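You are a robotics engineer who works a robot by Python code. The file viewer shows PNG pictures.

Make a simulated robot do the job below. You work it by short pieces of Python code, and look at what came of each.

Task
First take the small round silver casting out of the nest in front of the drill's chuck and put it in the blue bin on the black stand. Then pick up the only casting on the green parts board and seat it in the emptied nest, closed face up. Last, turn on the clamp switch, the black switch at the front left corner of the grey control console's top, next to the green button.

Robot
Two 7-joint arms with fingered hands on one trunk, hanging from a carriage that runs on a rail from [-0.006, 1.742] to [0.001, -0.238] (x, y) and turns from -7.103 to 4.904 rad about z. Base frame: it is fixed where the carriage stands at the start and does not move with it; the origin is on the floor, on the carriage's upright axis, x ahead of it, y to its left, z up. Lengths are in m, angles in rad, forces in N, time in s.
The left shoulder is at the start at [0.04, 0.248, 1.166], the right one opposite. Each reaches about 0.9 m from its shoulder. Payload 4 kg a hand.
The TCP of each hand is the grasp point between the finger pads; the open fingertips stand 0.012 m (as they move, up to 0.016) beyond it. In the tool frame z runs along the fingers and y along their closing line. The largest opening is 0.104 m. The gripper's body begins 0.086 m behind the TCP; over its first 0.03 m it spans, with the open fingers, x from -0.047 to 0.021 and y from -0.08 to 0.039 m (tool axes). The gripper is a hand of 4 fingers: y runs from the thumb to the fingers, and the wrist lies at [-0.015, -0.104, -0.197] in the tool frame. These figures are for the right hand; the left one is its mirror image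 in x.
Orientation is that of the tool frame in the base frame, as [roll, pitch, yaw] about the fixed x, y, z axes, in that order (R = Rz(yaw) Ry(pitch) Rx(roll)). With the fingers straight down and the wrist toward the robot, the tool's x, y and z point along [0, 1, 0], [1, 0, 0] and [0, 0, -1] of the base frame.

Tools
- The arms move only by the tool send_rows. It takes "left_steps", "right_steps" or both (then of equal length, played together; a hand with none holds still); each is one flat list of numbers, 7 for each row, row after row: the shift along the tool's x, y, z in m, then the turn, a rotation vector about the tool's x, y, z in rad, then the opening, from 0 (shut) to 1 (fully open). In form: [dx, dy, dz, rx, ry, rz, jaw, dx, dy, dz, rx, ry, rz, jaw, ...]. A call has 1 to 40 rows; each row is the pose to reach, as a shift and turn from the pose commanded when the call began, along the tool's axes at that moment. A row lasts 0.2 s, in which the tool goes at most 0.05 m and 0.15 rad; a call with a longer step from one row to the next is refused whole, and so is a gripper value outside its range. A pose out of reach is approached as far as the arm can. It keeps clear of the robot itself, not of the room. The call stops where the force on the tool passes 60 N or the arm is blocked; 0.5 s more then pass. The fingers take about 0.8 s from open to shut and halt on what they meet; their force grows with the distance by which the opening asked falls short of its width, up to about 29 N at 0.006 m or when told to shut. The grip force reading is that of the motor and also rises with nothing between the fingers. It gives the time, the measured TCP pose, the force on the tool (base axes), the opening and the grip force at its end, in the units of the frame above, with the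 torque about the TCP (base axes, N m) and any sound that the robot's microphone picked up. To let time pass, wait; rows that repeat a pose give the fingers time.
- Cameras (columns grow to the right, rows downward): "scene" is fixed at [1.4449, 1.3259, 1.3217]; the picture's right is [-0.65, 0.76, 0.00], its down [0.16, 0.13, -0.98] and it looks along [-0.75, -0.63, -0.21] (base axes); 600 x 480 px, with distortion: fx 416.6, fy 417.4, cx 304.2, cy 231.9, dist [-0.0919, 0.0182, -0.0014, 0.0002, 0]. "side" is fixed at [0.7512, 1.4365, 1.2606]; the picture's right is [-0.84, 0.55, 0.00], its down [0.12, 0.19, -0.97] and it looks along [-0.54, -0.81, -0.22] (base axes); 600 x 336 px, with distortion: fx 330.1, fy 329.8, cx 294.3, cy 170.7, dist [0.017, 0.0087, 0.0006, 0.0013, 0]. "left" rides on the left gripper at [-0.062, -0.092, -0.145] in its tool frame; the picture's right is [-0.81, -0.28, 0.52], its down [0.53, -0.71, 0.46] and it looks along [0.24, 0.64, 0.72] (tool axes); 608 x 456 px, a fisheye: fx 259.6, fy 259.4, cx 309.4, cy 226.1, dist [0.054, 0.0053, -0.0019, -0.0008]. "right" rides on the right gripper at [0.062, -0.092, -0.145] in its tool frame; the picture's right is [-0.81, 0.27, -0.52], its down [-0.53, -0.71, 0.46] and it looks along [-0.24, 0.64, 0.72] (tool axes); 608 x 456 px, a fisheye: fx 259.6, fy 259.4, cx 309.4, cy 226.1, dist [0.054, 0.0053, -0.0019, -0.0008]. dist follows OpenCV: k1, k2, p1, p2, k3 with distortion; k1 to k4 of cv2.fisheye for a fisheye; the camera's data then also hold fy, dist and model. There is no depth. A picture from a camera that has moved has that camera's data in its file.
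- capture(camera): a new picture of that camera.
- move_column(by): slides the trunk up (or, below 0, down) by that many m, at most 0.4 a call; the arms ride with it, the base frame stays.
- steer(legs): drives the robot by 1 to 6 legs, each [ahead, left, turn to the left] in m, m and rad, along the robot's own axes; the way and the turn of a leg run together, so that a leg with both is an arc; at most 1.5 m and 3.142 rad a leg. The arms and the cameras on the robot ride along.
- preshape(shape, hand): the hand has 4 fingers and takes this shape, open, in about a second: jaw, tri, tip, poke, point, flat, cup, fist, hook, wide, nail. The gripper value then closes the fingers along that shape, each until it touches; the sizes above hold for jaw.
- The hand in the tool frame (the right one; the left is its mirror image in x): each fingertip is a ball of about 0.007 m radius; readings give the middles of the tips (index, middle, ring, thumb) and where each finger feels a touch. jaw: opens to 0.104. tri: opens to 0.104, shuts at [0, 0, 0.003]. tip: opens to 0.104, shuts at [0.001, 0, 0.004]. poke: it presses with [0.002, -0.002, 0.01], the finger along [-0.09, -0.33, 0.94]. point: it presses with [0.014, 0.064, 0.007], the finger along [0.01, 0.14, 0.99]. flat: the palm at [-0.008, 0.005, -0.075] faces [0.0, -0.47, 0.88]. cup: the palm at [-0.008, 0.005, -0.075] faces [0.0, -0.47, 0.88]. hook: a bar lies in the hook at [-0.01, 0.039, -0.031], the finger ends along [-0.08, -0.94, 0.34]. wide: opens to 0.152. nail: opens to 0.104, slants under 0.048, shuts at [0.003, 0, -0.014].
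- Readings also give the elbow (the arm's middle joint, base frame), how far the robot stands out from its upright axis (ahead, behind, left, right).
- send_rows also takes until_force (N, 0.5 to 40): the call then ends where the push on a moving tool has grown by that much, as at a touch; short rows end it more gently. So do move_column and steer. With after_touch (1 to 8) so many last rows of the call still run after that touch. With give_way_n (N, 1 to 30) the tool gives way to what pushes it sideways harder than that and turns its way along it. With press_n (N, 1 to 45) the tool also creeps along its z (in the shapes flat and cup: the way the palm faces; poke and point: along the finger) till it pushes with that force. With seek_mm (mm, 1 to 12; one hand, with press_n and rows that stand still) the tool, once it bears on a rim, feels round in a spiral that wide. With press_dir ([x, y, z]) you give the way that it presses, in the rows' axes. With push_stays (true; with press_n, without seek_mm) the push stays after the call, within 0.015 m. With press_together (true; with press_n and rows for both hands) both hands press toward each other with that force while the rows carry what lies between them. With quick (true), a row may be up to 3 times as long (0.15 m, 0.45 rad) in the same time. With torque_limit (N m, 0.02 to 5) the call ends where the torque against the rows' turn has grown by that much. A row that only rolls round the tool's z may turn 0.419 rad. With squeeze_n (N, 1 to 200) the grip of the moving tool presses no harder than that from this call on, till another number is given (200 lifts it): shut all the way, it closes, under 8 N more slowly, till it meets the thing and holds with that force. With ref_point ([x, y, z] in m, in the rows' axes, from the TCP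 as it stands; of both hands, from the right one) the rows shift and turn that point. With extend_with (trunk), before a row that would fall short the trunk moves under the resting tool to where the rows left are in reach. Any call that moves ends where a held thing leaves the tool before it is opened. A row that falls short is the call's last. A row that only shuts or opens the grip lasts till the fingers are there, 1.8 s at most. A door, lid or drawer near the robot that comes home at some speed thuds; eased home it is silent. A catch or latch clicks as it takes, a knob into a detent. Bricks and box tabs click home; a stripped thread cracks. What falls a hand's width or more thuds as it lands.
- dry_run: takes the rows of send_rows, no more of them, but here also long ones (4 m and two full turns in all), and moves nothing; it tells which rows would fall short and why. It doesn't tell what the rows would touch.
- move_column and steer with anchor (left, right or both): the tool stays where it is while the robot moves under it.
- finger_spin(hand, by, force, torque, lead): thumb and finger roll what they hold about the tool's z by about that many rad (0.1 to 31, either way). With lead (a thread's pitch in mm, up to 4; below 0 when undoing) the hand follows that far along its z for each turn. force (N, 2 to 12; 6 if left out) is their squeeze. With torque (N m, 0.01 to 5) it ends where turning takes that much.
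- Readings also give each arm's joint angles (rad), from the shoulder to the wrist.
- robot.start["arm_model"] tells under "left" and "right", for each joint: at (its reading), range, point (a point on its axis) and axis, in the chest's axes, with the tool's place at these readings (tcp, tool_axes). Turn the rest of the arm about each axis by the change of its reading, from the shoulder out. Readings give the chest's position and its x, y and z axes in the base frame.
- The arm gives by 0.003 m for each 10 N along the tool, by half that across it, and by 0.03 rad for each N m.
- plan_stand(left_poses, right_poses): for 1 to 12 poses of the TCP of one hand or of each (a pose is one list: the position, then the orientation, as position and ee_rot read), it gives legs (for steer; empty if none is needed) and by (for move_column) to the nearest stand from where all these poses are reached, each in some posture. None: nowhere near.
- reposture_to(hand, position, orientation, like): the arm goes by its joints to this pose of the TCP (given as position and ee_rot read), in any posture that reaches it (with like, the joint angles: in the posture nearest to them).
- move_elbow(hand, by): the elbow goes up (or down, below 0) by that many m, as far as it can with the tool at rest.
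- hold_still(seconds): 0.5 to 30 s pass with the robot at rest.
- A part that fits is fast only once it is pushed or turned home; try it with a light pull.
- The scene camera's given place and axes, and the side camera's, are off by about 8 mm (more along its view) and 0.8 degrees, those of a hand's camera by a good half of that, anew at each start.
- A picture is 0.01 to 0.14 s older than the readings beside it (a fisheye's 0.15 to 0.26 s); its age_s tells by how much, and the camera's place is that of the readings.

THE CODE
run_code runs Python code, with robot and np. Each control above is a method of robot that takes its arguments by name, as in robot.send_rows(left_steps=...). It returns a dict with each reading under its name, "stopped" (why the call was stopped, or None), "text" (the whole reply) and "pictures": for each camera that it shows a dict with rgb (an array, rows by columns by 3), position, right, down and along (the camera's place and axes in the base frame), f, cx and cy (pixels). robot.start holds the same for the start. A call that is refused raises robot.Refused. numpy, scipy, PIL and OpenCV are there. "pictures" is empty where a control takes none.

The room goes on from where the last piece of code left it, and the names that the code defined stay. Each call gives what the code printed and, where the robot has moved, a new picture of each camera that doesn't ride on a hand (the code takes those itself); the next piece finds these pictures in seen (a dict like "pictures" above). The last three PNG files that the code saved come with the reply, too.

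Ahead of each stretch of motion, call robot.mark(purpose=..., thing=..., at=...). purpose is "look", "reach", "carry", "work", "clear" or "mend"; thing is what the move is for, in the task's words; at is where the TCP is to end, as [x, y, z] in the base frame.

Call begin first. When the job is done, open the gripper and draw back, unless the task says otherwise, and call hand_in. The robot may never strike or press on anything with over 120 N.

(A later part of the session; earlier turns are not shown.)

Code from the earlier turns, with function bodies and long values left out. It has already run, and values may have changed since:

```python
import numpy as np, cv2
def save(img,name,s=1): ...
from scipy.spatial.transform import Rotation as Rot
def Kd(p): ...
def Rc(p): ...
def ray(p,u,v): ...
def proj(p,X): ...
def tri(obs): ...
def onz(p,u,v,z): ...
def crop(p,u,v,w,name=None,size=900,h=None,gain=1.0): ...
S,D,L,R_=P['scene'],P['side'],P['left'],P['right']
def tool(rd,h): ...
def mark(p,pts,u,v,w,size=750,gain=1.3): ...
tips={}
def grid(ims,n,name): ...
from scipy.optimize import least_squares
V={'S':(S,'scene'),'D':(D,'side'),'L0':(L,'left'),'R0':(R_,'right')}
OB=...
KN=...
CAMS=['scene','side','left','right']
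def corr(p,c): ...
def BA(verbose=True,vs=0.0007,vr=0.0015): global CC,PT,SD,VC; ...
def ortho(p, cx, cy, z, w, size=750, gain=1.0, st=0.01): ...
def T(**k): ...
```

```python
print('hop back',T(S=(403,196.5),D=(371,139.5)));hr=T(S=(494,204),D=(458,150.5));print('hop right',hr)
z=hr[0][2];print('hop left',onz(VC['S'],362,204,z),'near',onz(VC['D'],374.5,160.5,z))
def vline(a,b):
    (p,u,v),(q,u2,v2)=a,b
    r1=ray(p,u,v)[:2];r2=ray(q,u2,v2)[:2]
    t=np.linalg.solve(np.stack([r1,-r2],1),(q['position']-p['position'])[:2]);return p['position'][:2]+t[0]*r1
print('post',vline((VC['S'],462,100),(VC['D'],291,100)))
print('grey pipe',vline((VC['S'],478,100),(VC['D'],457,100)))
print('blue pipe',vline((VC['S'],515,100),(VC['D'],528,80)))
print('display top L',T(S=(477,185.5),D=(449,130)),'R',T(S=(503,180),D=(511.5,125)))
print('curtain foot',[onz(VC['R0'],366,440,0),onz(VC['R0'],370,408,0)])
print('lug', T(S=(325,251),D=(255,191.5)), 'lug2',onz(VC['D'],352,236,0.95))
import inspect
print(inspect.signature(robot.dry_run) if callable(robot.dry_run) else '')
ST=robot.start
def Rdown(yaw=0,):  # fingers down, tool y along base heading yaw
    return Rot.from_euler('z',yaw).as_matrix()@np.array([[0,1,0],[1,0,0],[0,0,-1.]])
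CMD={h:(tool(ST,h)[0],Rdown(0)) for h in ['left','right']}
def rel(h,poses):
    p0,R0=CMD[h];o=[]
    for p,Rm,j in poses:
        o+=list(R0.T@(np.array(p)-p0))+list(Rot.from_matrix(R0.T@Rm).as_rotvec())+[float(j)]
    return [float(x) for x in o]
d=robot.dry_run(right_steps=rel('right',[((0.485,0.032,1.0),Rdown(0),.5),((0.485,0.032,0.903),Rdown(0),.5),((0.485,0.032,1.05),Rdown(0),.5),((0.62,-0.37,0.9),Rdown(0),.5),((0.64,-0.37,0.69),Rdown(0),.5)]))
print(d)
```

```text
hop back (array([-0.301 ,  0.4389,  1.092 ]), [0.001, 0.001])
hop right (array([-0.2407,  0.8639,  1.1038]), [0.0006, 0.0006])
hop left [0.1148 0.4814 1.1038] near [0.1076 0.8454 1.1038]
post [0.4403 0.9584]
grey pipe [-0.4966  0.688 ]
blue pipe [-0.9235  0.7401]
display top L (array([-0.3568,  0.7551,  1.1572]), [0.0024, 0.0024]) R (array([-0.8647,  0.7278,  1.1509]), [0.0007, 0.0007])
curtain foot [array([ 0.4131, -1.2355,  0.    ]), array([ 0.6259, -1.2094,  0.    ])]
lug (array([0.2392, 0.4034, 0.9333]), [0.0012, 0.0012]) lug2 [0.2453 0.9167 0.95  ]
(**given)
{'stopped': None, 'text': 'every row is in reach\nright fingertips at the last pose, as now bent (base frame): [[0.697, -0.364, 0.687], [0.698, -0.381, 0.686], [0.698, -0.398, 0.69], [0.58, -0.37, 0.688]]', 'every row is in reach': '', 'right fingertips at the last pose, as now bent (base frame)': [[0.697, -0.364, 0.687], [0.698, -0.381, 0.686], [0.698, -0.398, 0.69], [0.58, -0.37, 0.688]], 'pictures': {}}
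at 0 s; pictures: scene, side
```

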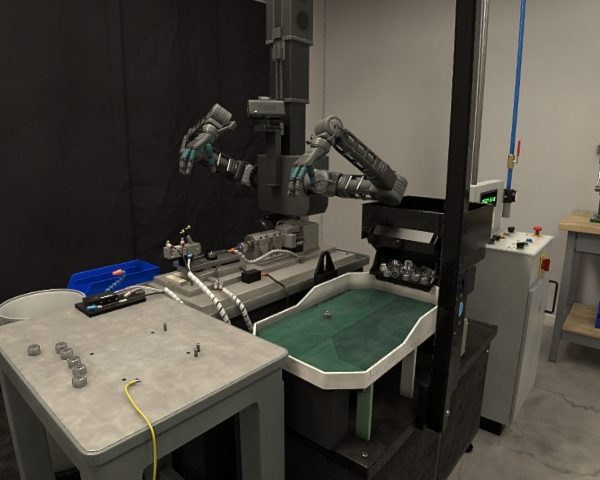

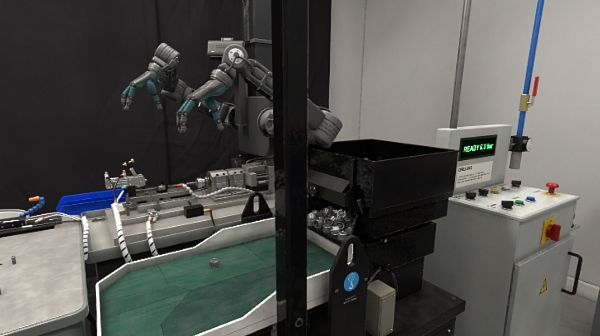

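```python
from scipy.spatial.transform import Slerp
from scipy.ndimage import gaussian_filter1d
LAST={}
def show(r,hs=('left','right')):
    LAST.update(r)
    print('stopped',r.get('stopped'),'clock',r.get('clock'),'chest',r.get('chest position'),'base',r.get('robot x, y, heading'))
    for h in hs:
        print(h,{k[len(h)+1:]:v for k,v in r.items() if k.startswith(h+'_')})
    known=('left_','right_','clock','chest','robot x','stands out','trunk travel','stopped','text','pictures')
    ex={k:v for k,v in r.items() if not k.startswith(known)}
    if ex: print(ex)
JAW={'left':1.0,'right':1.0}
def path(h,wps,v=0.04,w=0.12,blend=0.03,n=None,start=None):
    p0,R0=start or CMD[h]
    ps=[np.array(p0)]+[np.array(x[0],float) for x in wps];Rs=Rot.from_matrix([R0]+[x[1] for x in wps]);js=[JAW[h]]+[x[2] for x in wps]
    seg=[max(np.linalg.norm(ps[i+1]-ps[i])/v,(Rs[i].inv()*Rs[i+1]).magnitude()/w,1e-3) for i in range(len(wps))]
    t=np.concatenate([[0],np.cumsum(seg)]);N=2000;tt=np.linspace(0,t[-1],N)
    Pp=np.stack([np.interp(tt,t,[p[k] for p in ps]) for k in range(3)],1)
    if len(wps)>1 and blend>0:
        sg=blend/v/t[-1]*N/1.5;pad=int(4*sg)+1;pad=min(pad,N-1)
        ext=np.vstack([2*Pp[0]-Pp[pad:0:-1],Pp,2*Pp[-1]-Pp[-2:-pad-2:-1]])
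        Pp=gaussian_filter1d(ext,sg,axis=0,mode='nearest')[pad:pad+N]
    n=n or max(2,int(np.ceil(t[-1]+2)))
    sp=np.ones(n)
    if n>=5: sp[0]=sp[-1]=0.35;sp[1]=sp[-2]=0.75
    elif n>=3: sp[0]=sp[-1]=0.55
    s=np.clip(np.cumsum(sp)/sp.sum()*t[-1],0,t[-1]);sl=Slerp(t,Rs)
    return [(np.array([np.interp(x,tt,Pp[:,k]) for k in range(3)]),sl(x).as_matrix(),float(np.interp(x,t,js))) for x in s]
def play(left=None,right=None,quiet=False,**kw):
    a={};hs=[]
    for h,ps in (('left',left),('right',right)):
        if ps is not None: a[h+'_steps']=rel(h,ps);hs.append((h,ps))
    r=robot.send_rows(**a,**kw)
    for h,ps in hs:
        JAW[h]=ps[-1][2]
        if r['stopped'] or 'press_n' in kw or 'give_way_n' in kw: CMD[h]=tool(r,h)
        else: CMD[h]=(np.array(ps[-1][0]),ps[-1][1])
    if quiet: LAST.update(r)
    else: show(r,[h for h,_ in hs])
    return r
def snap(c,name):
    p=robot.capture(camera=c)['pictures'][c];V[name]=(p,c);VC[name]=corr(p,CC[c]);return VC[name]
def tipsW(h,r=None):
    r=r or LAST;p,Rm=tool(r,h);return p+np.array(r[h+'_fingertips'])@Rm.T
robot.mark(purpose='reach',thing='casting in the nest',at=[0.485,0.032,0.908])
show(robot.preshape(shape='tip',hand='right'),['right'])
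r=play(right=path('right',[((0.480,0.032,1.07),Rdown(0),0.55),((0.485,0.032,0.985),Rdown(0),0.44)]))
print(r['left_elbow'])
q=snap('right','R1');save(q['rgb'],'a.png',2)
print(Rot.from_euler('xyz',r['right_ee_rot']).as_matrix().T@(V['R1'][0]['position']-r['right_position']))
```

```text
stopped None clock 0.9 chest [0.0012, -0.0004, 1.1663] base [0.0001, -0.0006, -0.002]
right {'position': [0.5283, 0.0436, 1.2318], 'ee_rot': [-3.138, 0.001, 1.568], 'wrist_force': [0.2, -0.5, 0.2], 'moment': [0.01, 0.02, 0.04], 'finger_gap': 0.1029, 'grasp_force': 0.1, 'shape': 'tip', 'fingertips': [[0.0013, 0.0574, 0.0033], [-0.0085, -0.0026, -0.0436], [-0.0258, -0.0066, -0.0499], [-0.0005, -0.0585, 0.0013]], 'joint angles': [2.007, 0.218, -1.37, 1.475, -1.789, 1.703, -1.918], 'elbow': [0.3287, -0.2893, 1.3051]}
stopped None clock 3.1 chest [0.0012, -0.0004, 1.1663] base [0.0001, -0.0006, -0.002]
right {'position': [0.4865, 0.033, 0.9846], 'ee_rot': [-3.138, 0.001, 1.57], 'wrist_force': [-0.9, 0.5, -0.1], 'moment': [0.0, -0.02, 0.0], 'finger_gap': 0.0441, 'grasp_force': 0.1, 'shape': 'tip', 'fingertips': [[0.0001, 0.0297, 0.0037], [-0.0088, -0.0031, -0.0469], [-0.0249, -0.0073, -0.0547], [-0.0005, -0.0308, 0.0025]], 'joint angles': [1.703, 0.358, -1.649, 1.943, -2.112, 1.515, -1.522], 'elbow': [0.3495, -0.3307, 1.2042]}
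{"right joints allow a turn about the tool's z of": [5.236, -1.047]}
[0.0698, 0.5727, 1.1701]
[ 0.0621 -0.0948 -0.145 ]
at 3 s; pictures: scene, side, a.png
```

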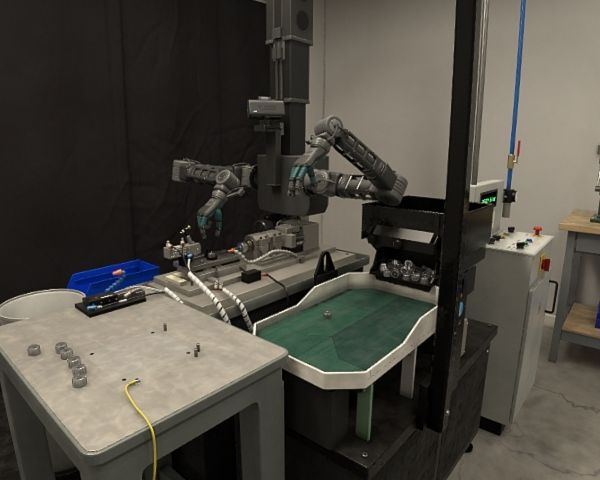

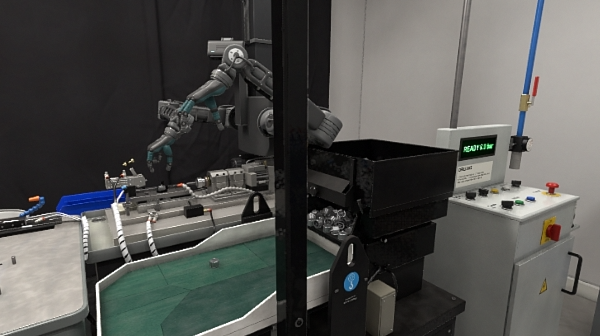

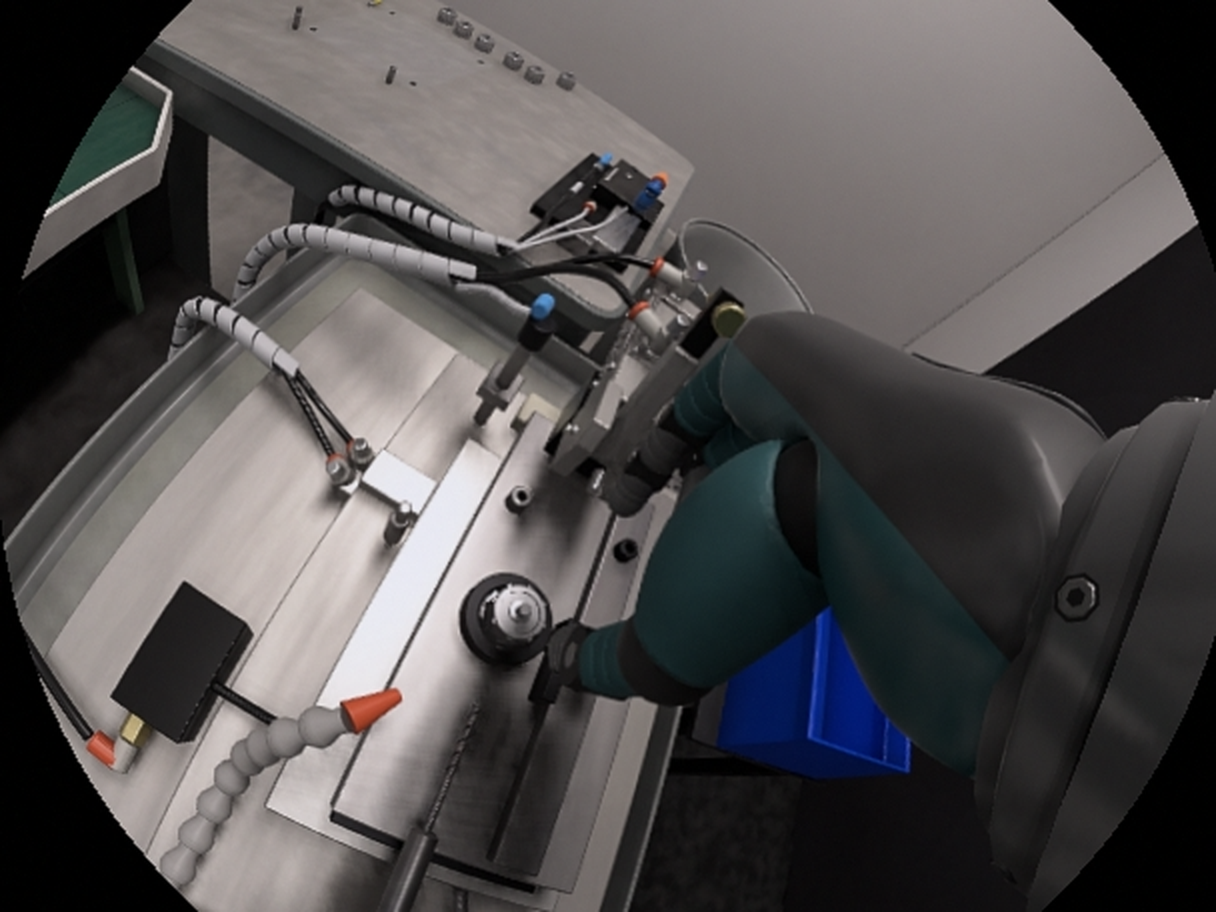

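```python
q=VC['R1'];print(V['R1'][0]['position'])
pts=np.array(list(PT.values()))
for n in PT:
    uv=proj(q,PT[n])[0]
    if 0<uv[0]<608 and 0<uv[1]<456: print(n,uv.round(1))
pp=np.vstack([pts,tipsW('right')])
grid([mark(q,pp,256,308,32,700,1.3),mark(q,pp,285,260,45,700,1.5),mark(q,pp,100,340,60,700,1.2),mark(q,pp,320,130,60,700,1.3)],2,'a.png')
grid([mark(q,pp,215,35,70,700,1.3),mark(q,pp,410,360,50,700,1.5),mark(seen['side'] if 0 else corr(seen['side'],CC['side']),pp,160,175,25,700,1.5),mark(corr(seen['scene'],CC['scene']),pp,210,240,25,700,1.5)],2,'b.png')
```

```text
[0.3923 0.0953 1.1299]
nesttop [263.6 303.6]
nozzle [201.8 345.5]
blue [273.9 150.7]
bolt [303.5 334.9]
bolt2 [315.5 272.6]
bolt3 [262.  245.4]
h1 [241.8  29.9]
h2 [208.3  40.5]
h3 [197.6   5.4]
h4 [158.3  13.1]
pin1 [197.1  36. ]
c1 [284.8  39.8]
c6 [224.9   7.4]
boxA [125.3 310.3]
boxB [ 89.5 369.6]
boxC [100.  297.8]
boxD [ 67.3 348.9]
boxE [ 93.1 288.5]
org [ 51.6 372.7]
org2 [332.3  88.1]
plA [266.9 104.3]
plW [289.7  92.4]
rimA [78.1 71.6]
rimB [86.4 44.8]
rimC [34.1 11.4]
seam [ 9.1 75.6]
brass [368.1 156.7]
fitA [352.2 131.7]
fitB [343.6 157.6]
binA [414.1 241.8]
binB [453.  271.8]
binC [455.8 386.1]
binD [405.6 367.6]
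at 3 s; pictures: a.png, b.png
```

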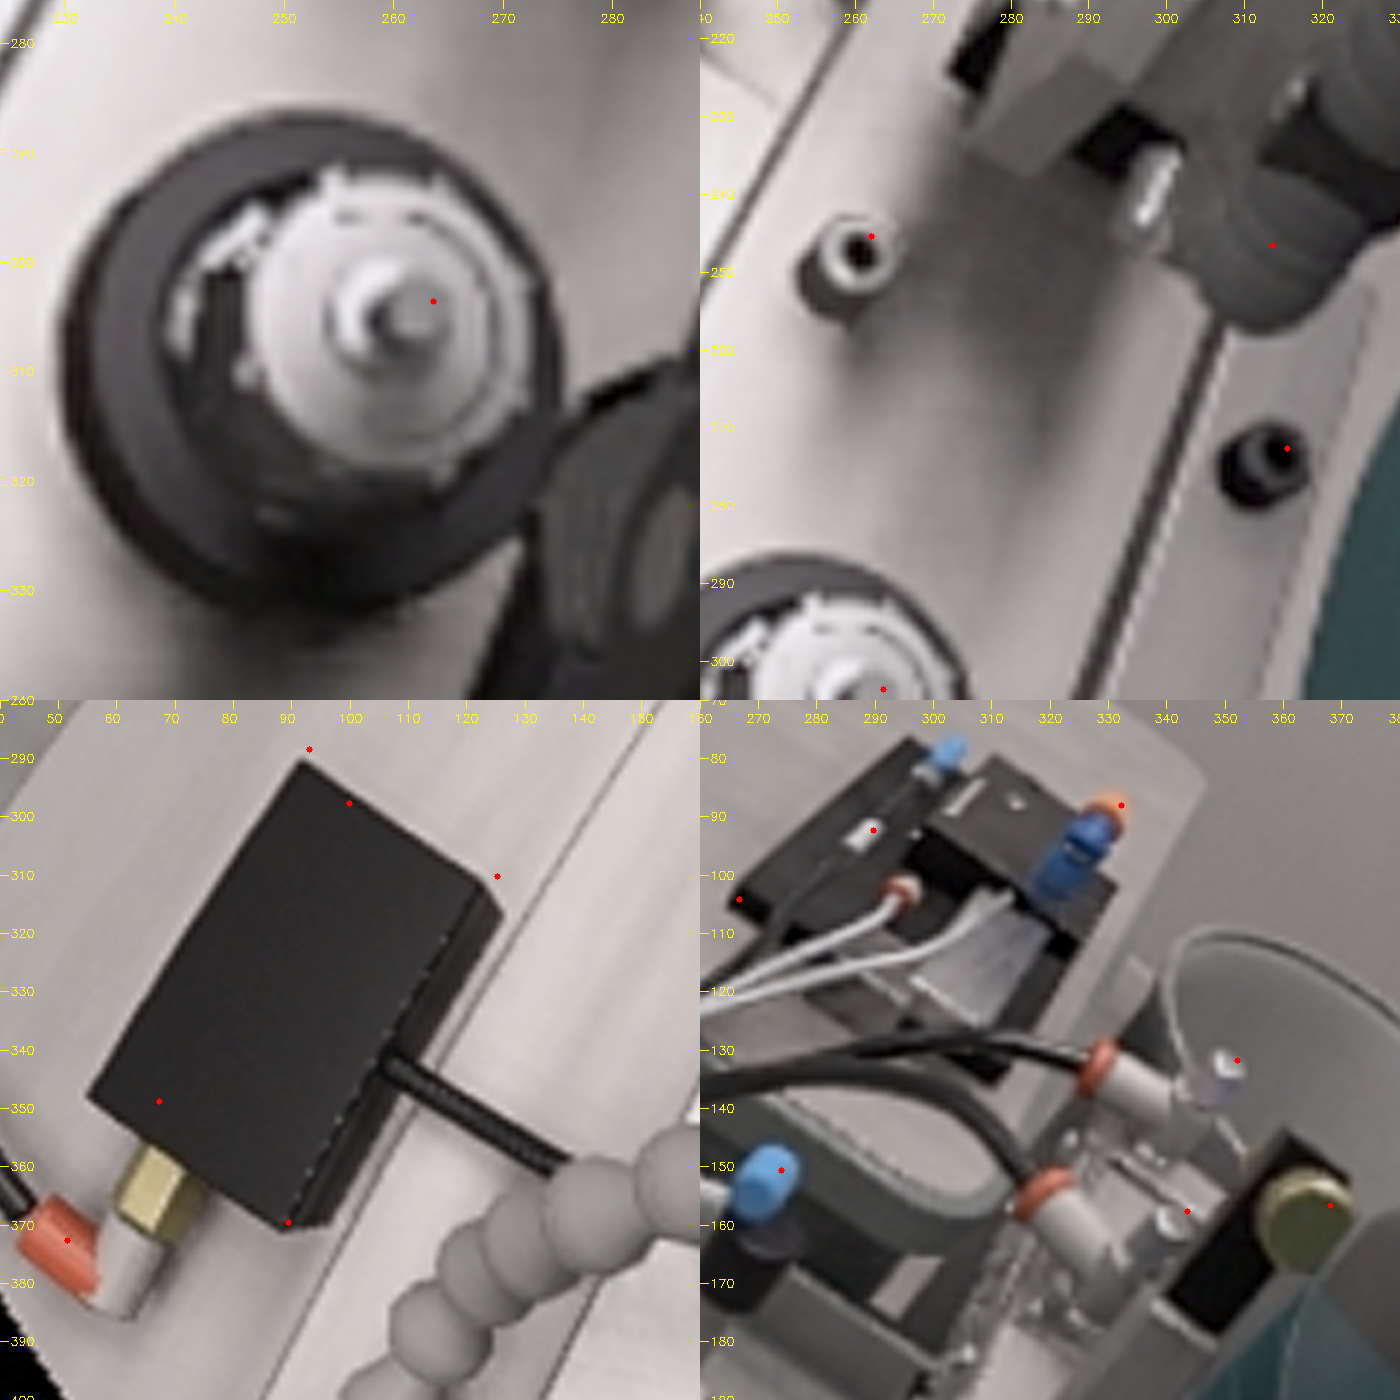

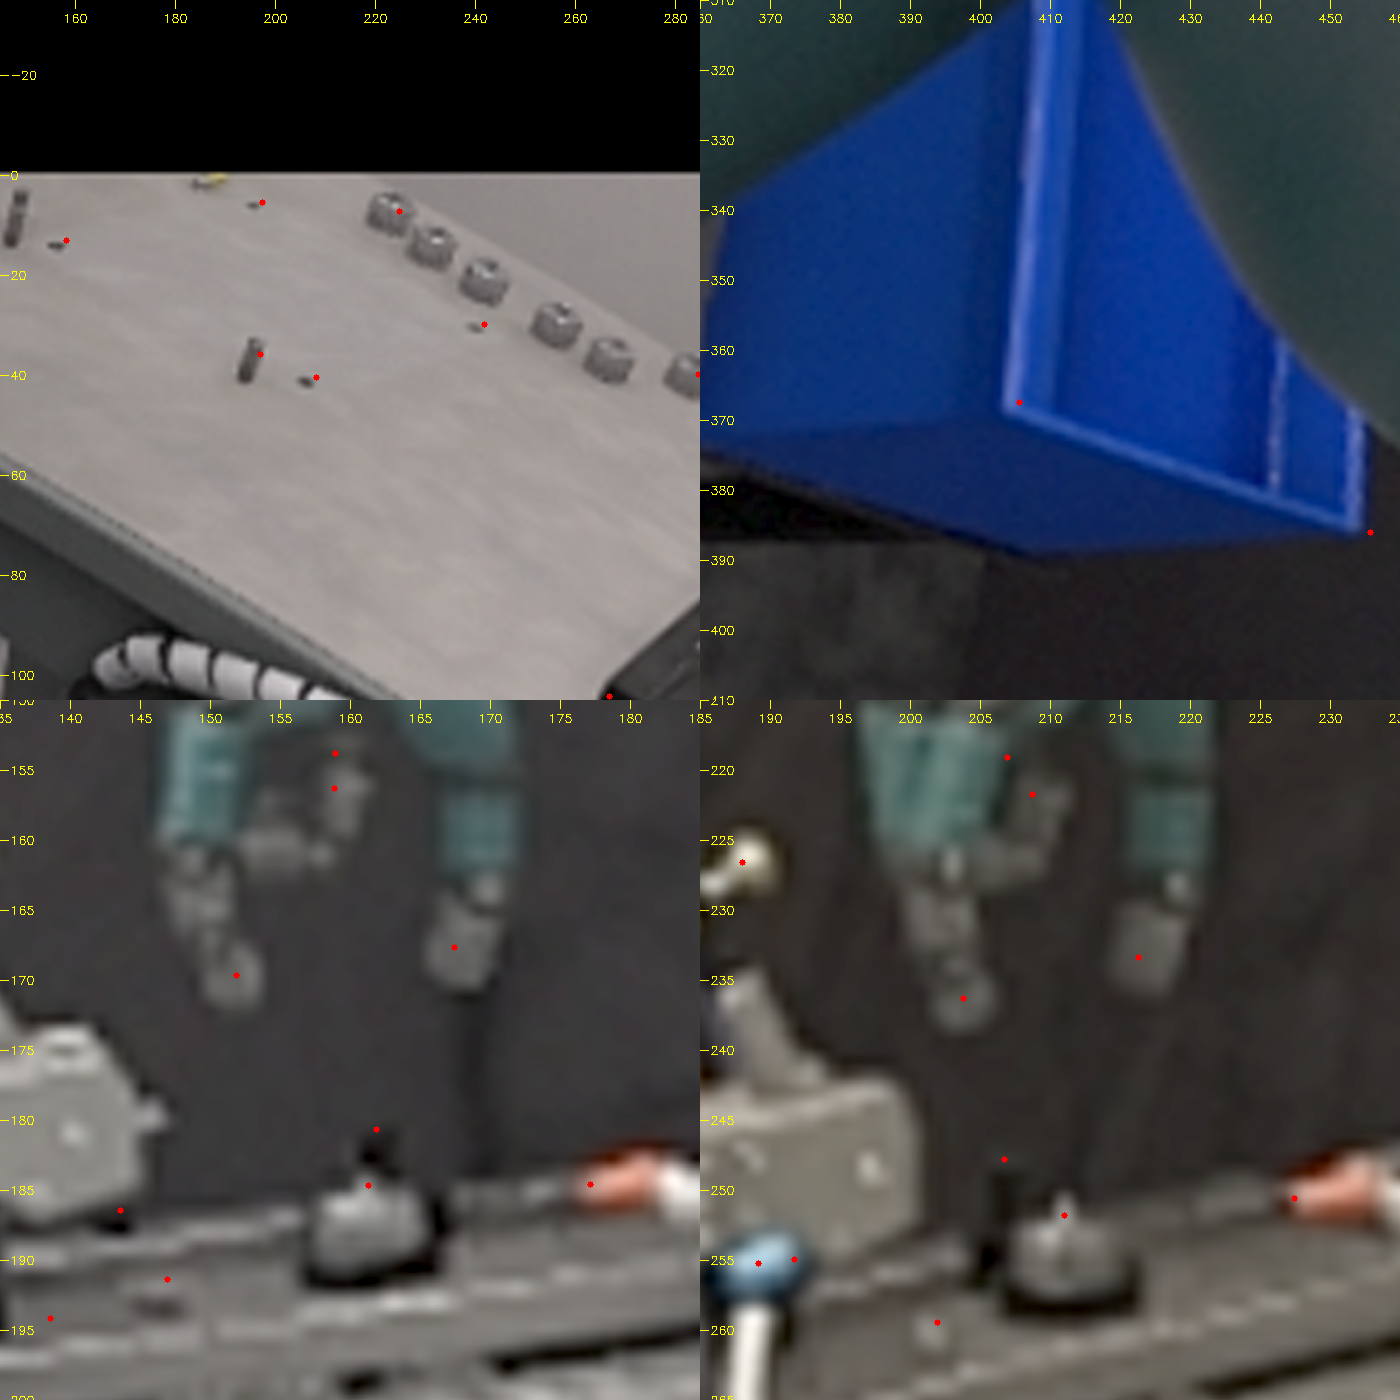

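```python
add={'nesttop':(261.8,304.8),'nozzle':(199.8,347),'blue':(271.3,152.8),'bolt2':(314.5,273.6),'bolt3':(260.5,247.3),'h1':(240,30.4),'h2':(206.1,41.2),'h3':(195.6,6),'h4':(156.3,14),'pin1':(195,37),'c1':(282.5,40),'c6':(223,7.8),
'boxA':(122.7,311.3),'boxB':(88.5,371.3),'boxE':(91.8,290.2),'org':(50.3,373.5),'plA':(264.6,105),'plW':(288,93),'brass':(364.3,159.5),'fitA':(350.4,132.2),'fitB':(341.5,159.3),'binC':(454,386),'binD':(403.8,368.6)}
for n,uv in add.items(): OB[n]['R1']=uv
OB['binE']={'R0':(301.8,389.5),'R1':(359,373.5)}
OB['binF']={'R0':(353,405),'R1':(408,389.3)}
tw=tipsW('right')
V['S1']=(seen['scene'],'scene')
del V['S1']
KN+=[(tw[0],'R1',(311.8,250),1),(tw[0],'D',(151.6,169.8),.6),(tw[3],'D',(167.8,168.3),.6),(tw[0],'S',(203.6,236.6),.6),(tw[3],'S',(216.5,233.8),.6)]
BA(vs=0.001,vr=0.003)
for n in ['nesttop','boardtop','bolt3','binC','binD','binE','binF','sw']: print(n,PT[n],(SD[n]*1000).round(1))
def circ(c,r,n=90):
    a=np.linspace(0,2*np.pi,n);return np.stack([c[0]+r*np.cos(a),c[1]+r*np.sin(a),np.full(n,c[2])],1)
def overlay(p,curves,u,v,w,size=700,gain=1.3):
    o=crop(p,u,v,w,size=size,gain=gain);s=size/(2*w)
    for i,c in enumerate(curves):
        for q in proj(p,c): cv2.circle(o,(int((q[0]-u+w)*s),int((q[1]-v+w)*s)),1,[(255,0,0),(0,255,0),(0,200,255),(255,0,255),(255,255,0)][i%5],-1)
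    return o
nx,ny,nz=PT['nesttop']
cv=[circ((nx,ny,nz-0.004),0.012),circ((nx,ny,0.896),0.0215),circ((nx,ny,0.889),0.0215),circ((nx,ny,0.896),0.0155)]
grid([overlay(VC['R1'],cv,254,308,30),overlay(VC['L0'],cv,582,164,18),overlay(VC['R0'],cv,202,359,18),overlay(VC['D'],cv,161.5,187,10)],2,'a.png')
```

```text
scene [ 0.5 -2.1  0.9] [-0.01 -0.13 -0.18]
side [ 3.6  2.7 -5.8] [ 0.71 -0.12 -0.19]
left [-0.3 10.9 -1.6] [-0.04  0.27  0.25]
right [ 4.3 -4.4 12.4] [-0.21  0.29 -0.15]
('S', 'known', array([0.3, 0.1]))
('S', 'known', array([ 0.5, -0.1]))
('S', 'known', array([-0.5, -0.5]))
('S', 'known', array([1. , 0.4]))
('S', 'known', array([1.1, 0.3]))
('S', 'known', array([0.6, 0.8]))
('S', 'known', array([ 0.1, -0.2]))
('S', 'known', array([-0.2, -0.3]))
('D', 'known', array([0.2, 0.5]))
('D', 'known', array([-0.4, -0.1]))
('D', 'known', array([-0.1, -0.3]))
('D', 'known', array([-1. , -0.4]))
('D', 'known', array([0.3, 0. ]))
('D', 'known', array([-0.3, -0.5]))
('L0', 'known', array([-0.3,  0.5]))
('L0', 'known', array([0.7, 0.2]))
('L0', 'known', array([-1.2, -5.9]))
('R0', 'boxA', array([-1.3, -0.2]))
('R0', 'binF', array([-0.2, -1.9]))
('R0', 'known', array([0.3, 1. ]))
('R0', 'known', array([0.1, 0.1]))
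('R0', 'known', array([0.7, 1.4]))
('R0', 'known', array([ 3.4, -4.5]))
('R1', 'binF', array([0.2, 1. ]))
('R1', 'known', array([-0.5, -0.9]))
cost 53.445298552447596
nesttop [0.4853 0.033  0.9142] [1.  0.8 1.5]
boardtop [0.4645 0.5875 0.8133] [1.8 1.4 1.7]
bolt3 [0.5453 0.0541 0.8989] [1.3 0.9 1.8]
binC [ 0.535  -0.4683  0.8024] [1.9 3.5 2.7]
binD [ 0.5322 -0.2871  0.8018] [1.6 2.5 2.4]
binE [ 0.53   -0.2907  0.6754] [2.4 5.5 7.5]
binF [ 0.5461 -0.5309  0.62  ] [3.5 9.5 9.3]
sw [-0.4515  0.93    0.9225] [17.4  6.5  5.7]
at 3 s; pictures: a.png
```

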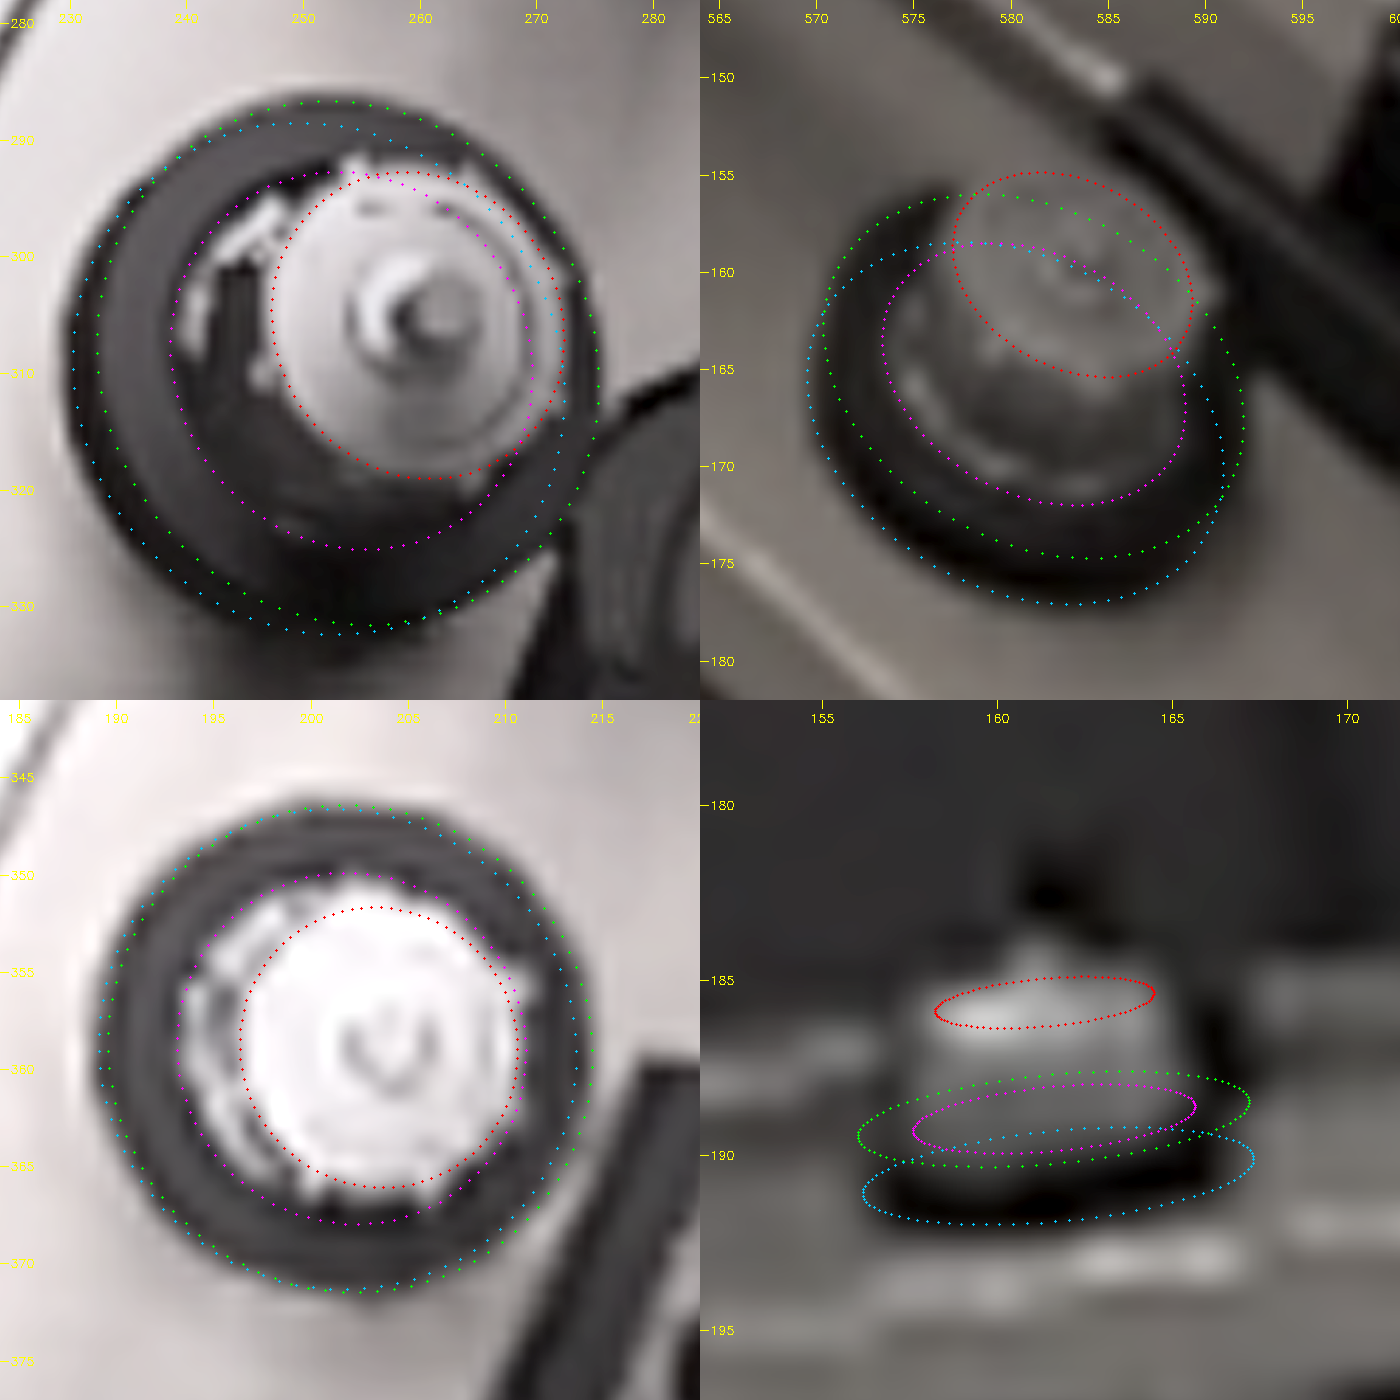

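```python
Ry=Rdown(np.radians(-25))
ps=path('right',[((0.485,0.0325,0.955),Ry,0.37),((0.485,0.0325,0.9075),Ry,0.37)],v=0.015,w=0.13,blend=0)
print(len(ps))
r=play(right=ps)
q=snap('right','R2')
cv=[circ((nx,ny,nz-0.004),0.012),circ((nx,ny,0.896),0.0215),tipsW('right')]
d=snap('side','tmp');del V['tmp']
grid([overlay(q,cv,300,290,70,gain=1.6),overlay(d,cv,161.5,177,25,gain=1.6)],2,'a.png')
```

```text
9
stopped None clock 5.3 chest [0.0012, -0.0004, 1.1663] base [0.0001, -0.0006, -0.002]
right {'position': [0.4862, 0.0319, 0.9074], 'ee_rot': [-3.141, -0.003, 1.137], 'wrist_force': [0.3, 0.5, -0.7], 'moment': [0.0, -0.02, -0.04], 'finger_gap': 0.0401, 'grasp_force': 0.0, 'shape': 'tip', 'fingertips': [[0.0004, 0.0264, 0.0042], [-0.0089, -0.0044, -0.0471], [-0.025, -0.007, -0.0559], [0.0006, -0.0273, 0.0027]], 'joint angles': [1.593, 0.204, -1.752, 1.806, -2.166, 1.693, -1.089], 'elbow': [0.3653, -0.2846, 1.1711]}
{"right joints allow a turn about the tool's z of": [4.538, -1.571]}
at 5 s; pictures: scene, side, a.png
```

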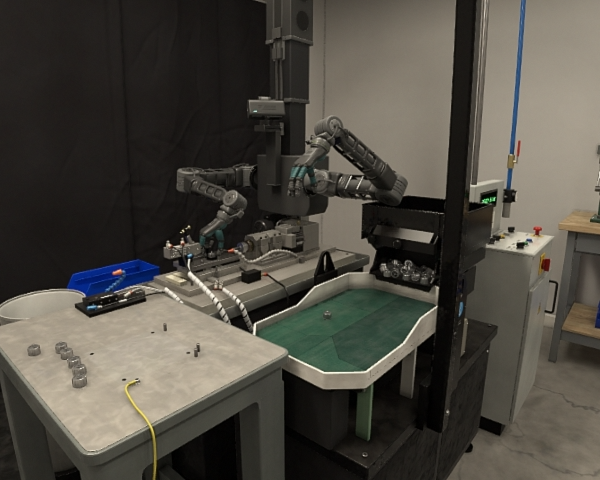

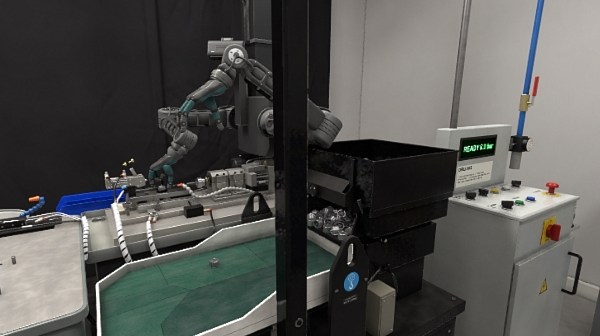

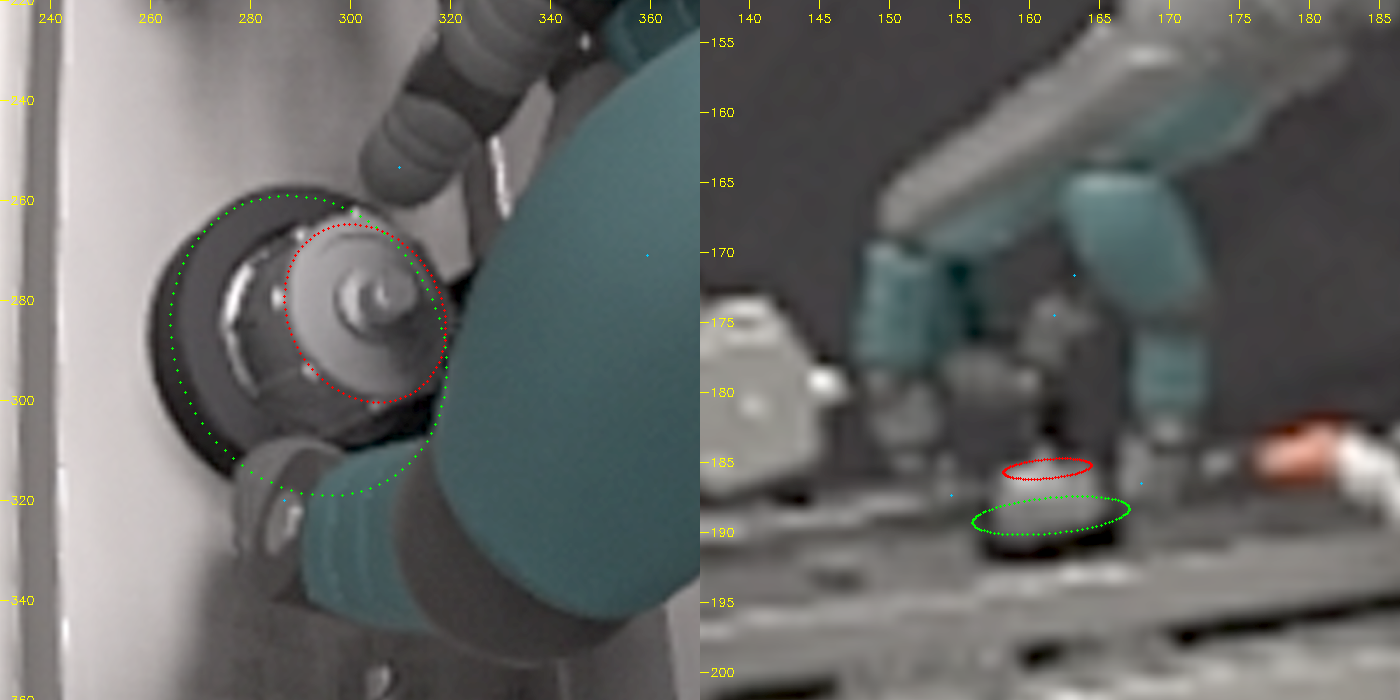

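```python
p,Rm=CMD['right']
r=play(right=[(p,Rm,0.0)],squeeze_n=10)
q=snap('right','R3')
grid([overlay(q,[tipsW('right')],300,290,60,gain=1.6)],1,'a.png')
```

```text
stopped None clock 6.4 chest [0.0014, -0.0004, 1.1664] base [0.0001, -0.0006, -0.002]
right {'position': [0.4853, 0.0326, 0.9087], 'ee_rot': [-3.141, -0.003, 1.137], 'wrist_force': [-0.2, -0.5, 2.8], 'mean force': [0.29, -0.22, 1.26], 'moment': [0.01, 0.0, -0.04], 'finger_gap': 0.0306, 'grasp_force': 10.4, 'shape': 'tip', 'fingertips': [[0.001, 0.0202, 0.004], [-0.0087, -0.0038, -0.0525], [-0.0251, -0.0071, -0.0617], [0.0001, -0.0208, 0.0017]], 'touch': [[-0.0007, 0.021, 0.0105], None, None, [-0.0017, -0.0203, 0.0087]], 'joint angles': [1.595, 0.204, -1.751, 1.806, -2.164, 1.693, -1.091], 'elbow': [0.3653, -0.2846, 1.1711]}
{"right joints allow a turn about the tool's z of": [4.538, -1.571]}
at 6 s; pictures: scene, side, a.png
```

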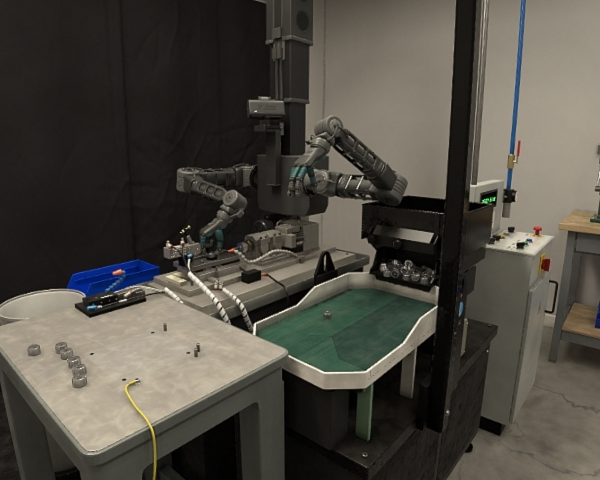

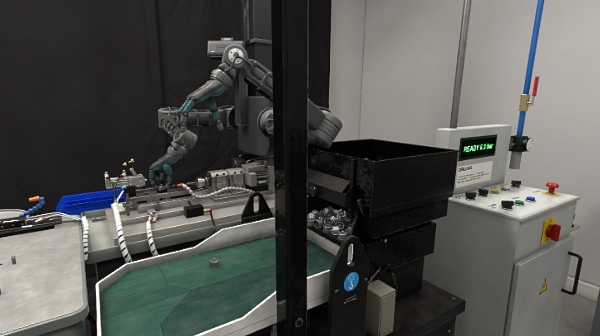

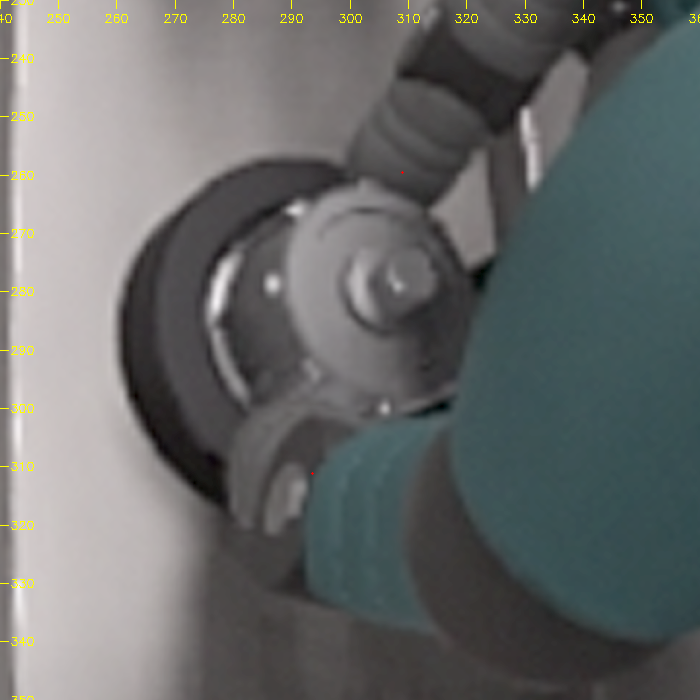

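```python
robot.mark(purpose='carry',thing='casting from the nest to the blue bin',at=[0.66,-0.372,0.69])
p,Rm=CMD['right']
r=play(right=[(p+[0,0,dz],Rm,0.0) for dz in (0.002,0.005,0.010,0.018,0.03,0.045)])
q=snap('right','R4');d=corr(robot.capture(camera='side')['pictures']['side'],CC['side'])
grid([overlay(q,[tipsW('right')],290,300,60,gain=1.6),overlay(d,cv[:2],161.5,177,25,gain=1.6)],2,'a.png')
```

```text
stopped None clock 8.2 chest [0.0011, -0.0003, 1.1668] base [0.0001, -0.0006, -0.002]
right {'position': [0.485, 0.0333, 0.9527], 'ee_rot': [-3.141, -0.003, 1.137], 'wrist_force': [-0.6, 0.8, -1.0], 'moment': [0.01, -0.01, 0.03], 'finger_gap': 0.028, 'grasp_force': 9.7, 'shape': 'tip', 'fingertips': [[0.0013, 0.0181, 0.0036], [-0.009, -0.0029, -0.0585], [-0.0255, -0.0043, -0.0661], [0.0003, -0.0186, 0.002]], 'touch': [[0.0013, 0.0141, 0.0035], None, None, [0.001, -0.0135, 0.0033]], 'joint angles': [1.642, 0.218, -1.679, 1.822, -2.107, 1.749, -1.131], 'elbow': [0.3629, -0.2874, 1.186]}
{"right joints allow a turn about the tool's z of": [4.887, -1.571]}
at 8 s; pictures: scene, side, a.png
```

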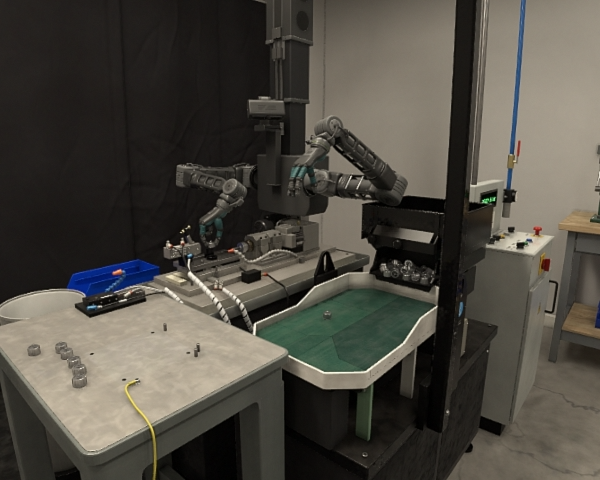

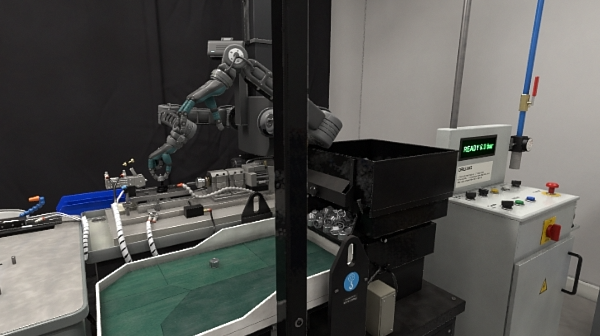

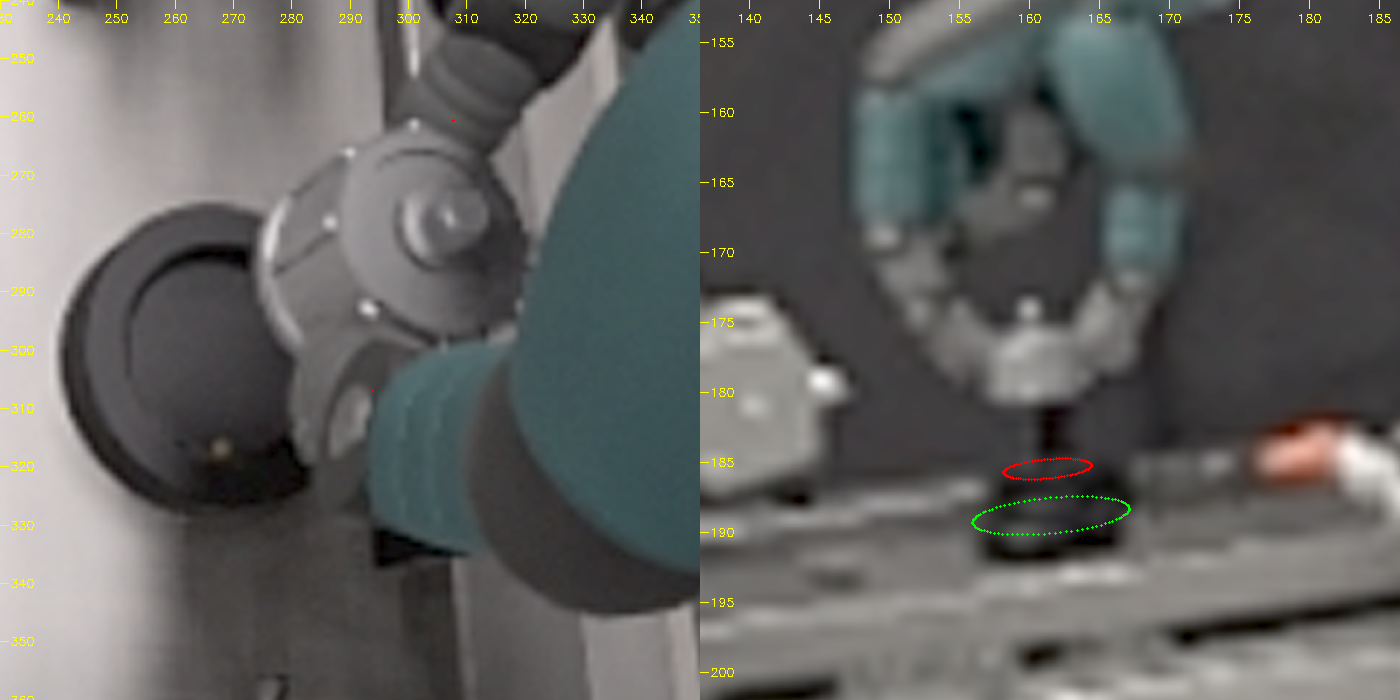

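```python
grid([crop(VC['R4'],268,302,32,size=900,gain=2.2)],1,'b.png')
ps=path('right',[((0.487,0.025,1.0),Ry,0),((0.53,-0.13,1.0),Rdown(np.radians(-18)),0),((0.655,-0.372,0.93),Rdown(0),0),((0.655,-0.372,0.85),Rdown(0),0)],v=0.042,blend=0.04)
print(len(ps),robot.dry_run(right_steps=rel('right',ps+[((0.655,-0.372,0.685),Rdown(0),0)]))['text'])
r=play(right=ps);print(r['left_elbow'])
q=snap('right','R5');save(q['rgb'],'a.png',2)
```

```text
16 every row is in reach
right fingertips at the last pose, as now bent (base frame): [[0.672, -0.371, 0.682], [0.651, -0.381, 0.744], [0.65, -0.397, 0.751], [0.635, -0.372, 0.683]]
stopped None clock 11.9 chest [0.0003, 0.0001, 1.1691] base [0.0001, -0.0006, -0.002]
right {'position': [0.6541, -0.3724, 0.8488], 'ee_rot': [-3.141, 0.001, 1.568], 'wrist_force': [0.0, 0.5, -1.0], 'moment': [0.03, -0.01, -0.02], 'finger_gap': 0.0272, 'grasp_force': 9.7, 'shape': 'tip', 'fingertips': [[0.0005, 0.0179, 0.0032], [-0.009, -0.0029, -0.0585], [-0.0255, -0.0043, -0.0661], [0.0012, -0.019, 0.0018]], 'touch': [[-0.0003, 0.0135, 0.0026], None, None, [0.0007, -0.0126, 0.0029]], 'joint angles': [1.475, 1.021, -1.768, 1.475, -2.007, 0.738, -2.449], 'elbow': [0.2346, -0.5066, 1.1458]}
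{"right joints allow a turn about the tool's z of": [2.094, -0.175]}
[0.0696, 0.5739, 1.169]
at 12 s; pictures: scene, side, b.png, a.png
```

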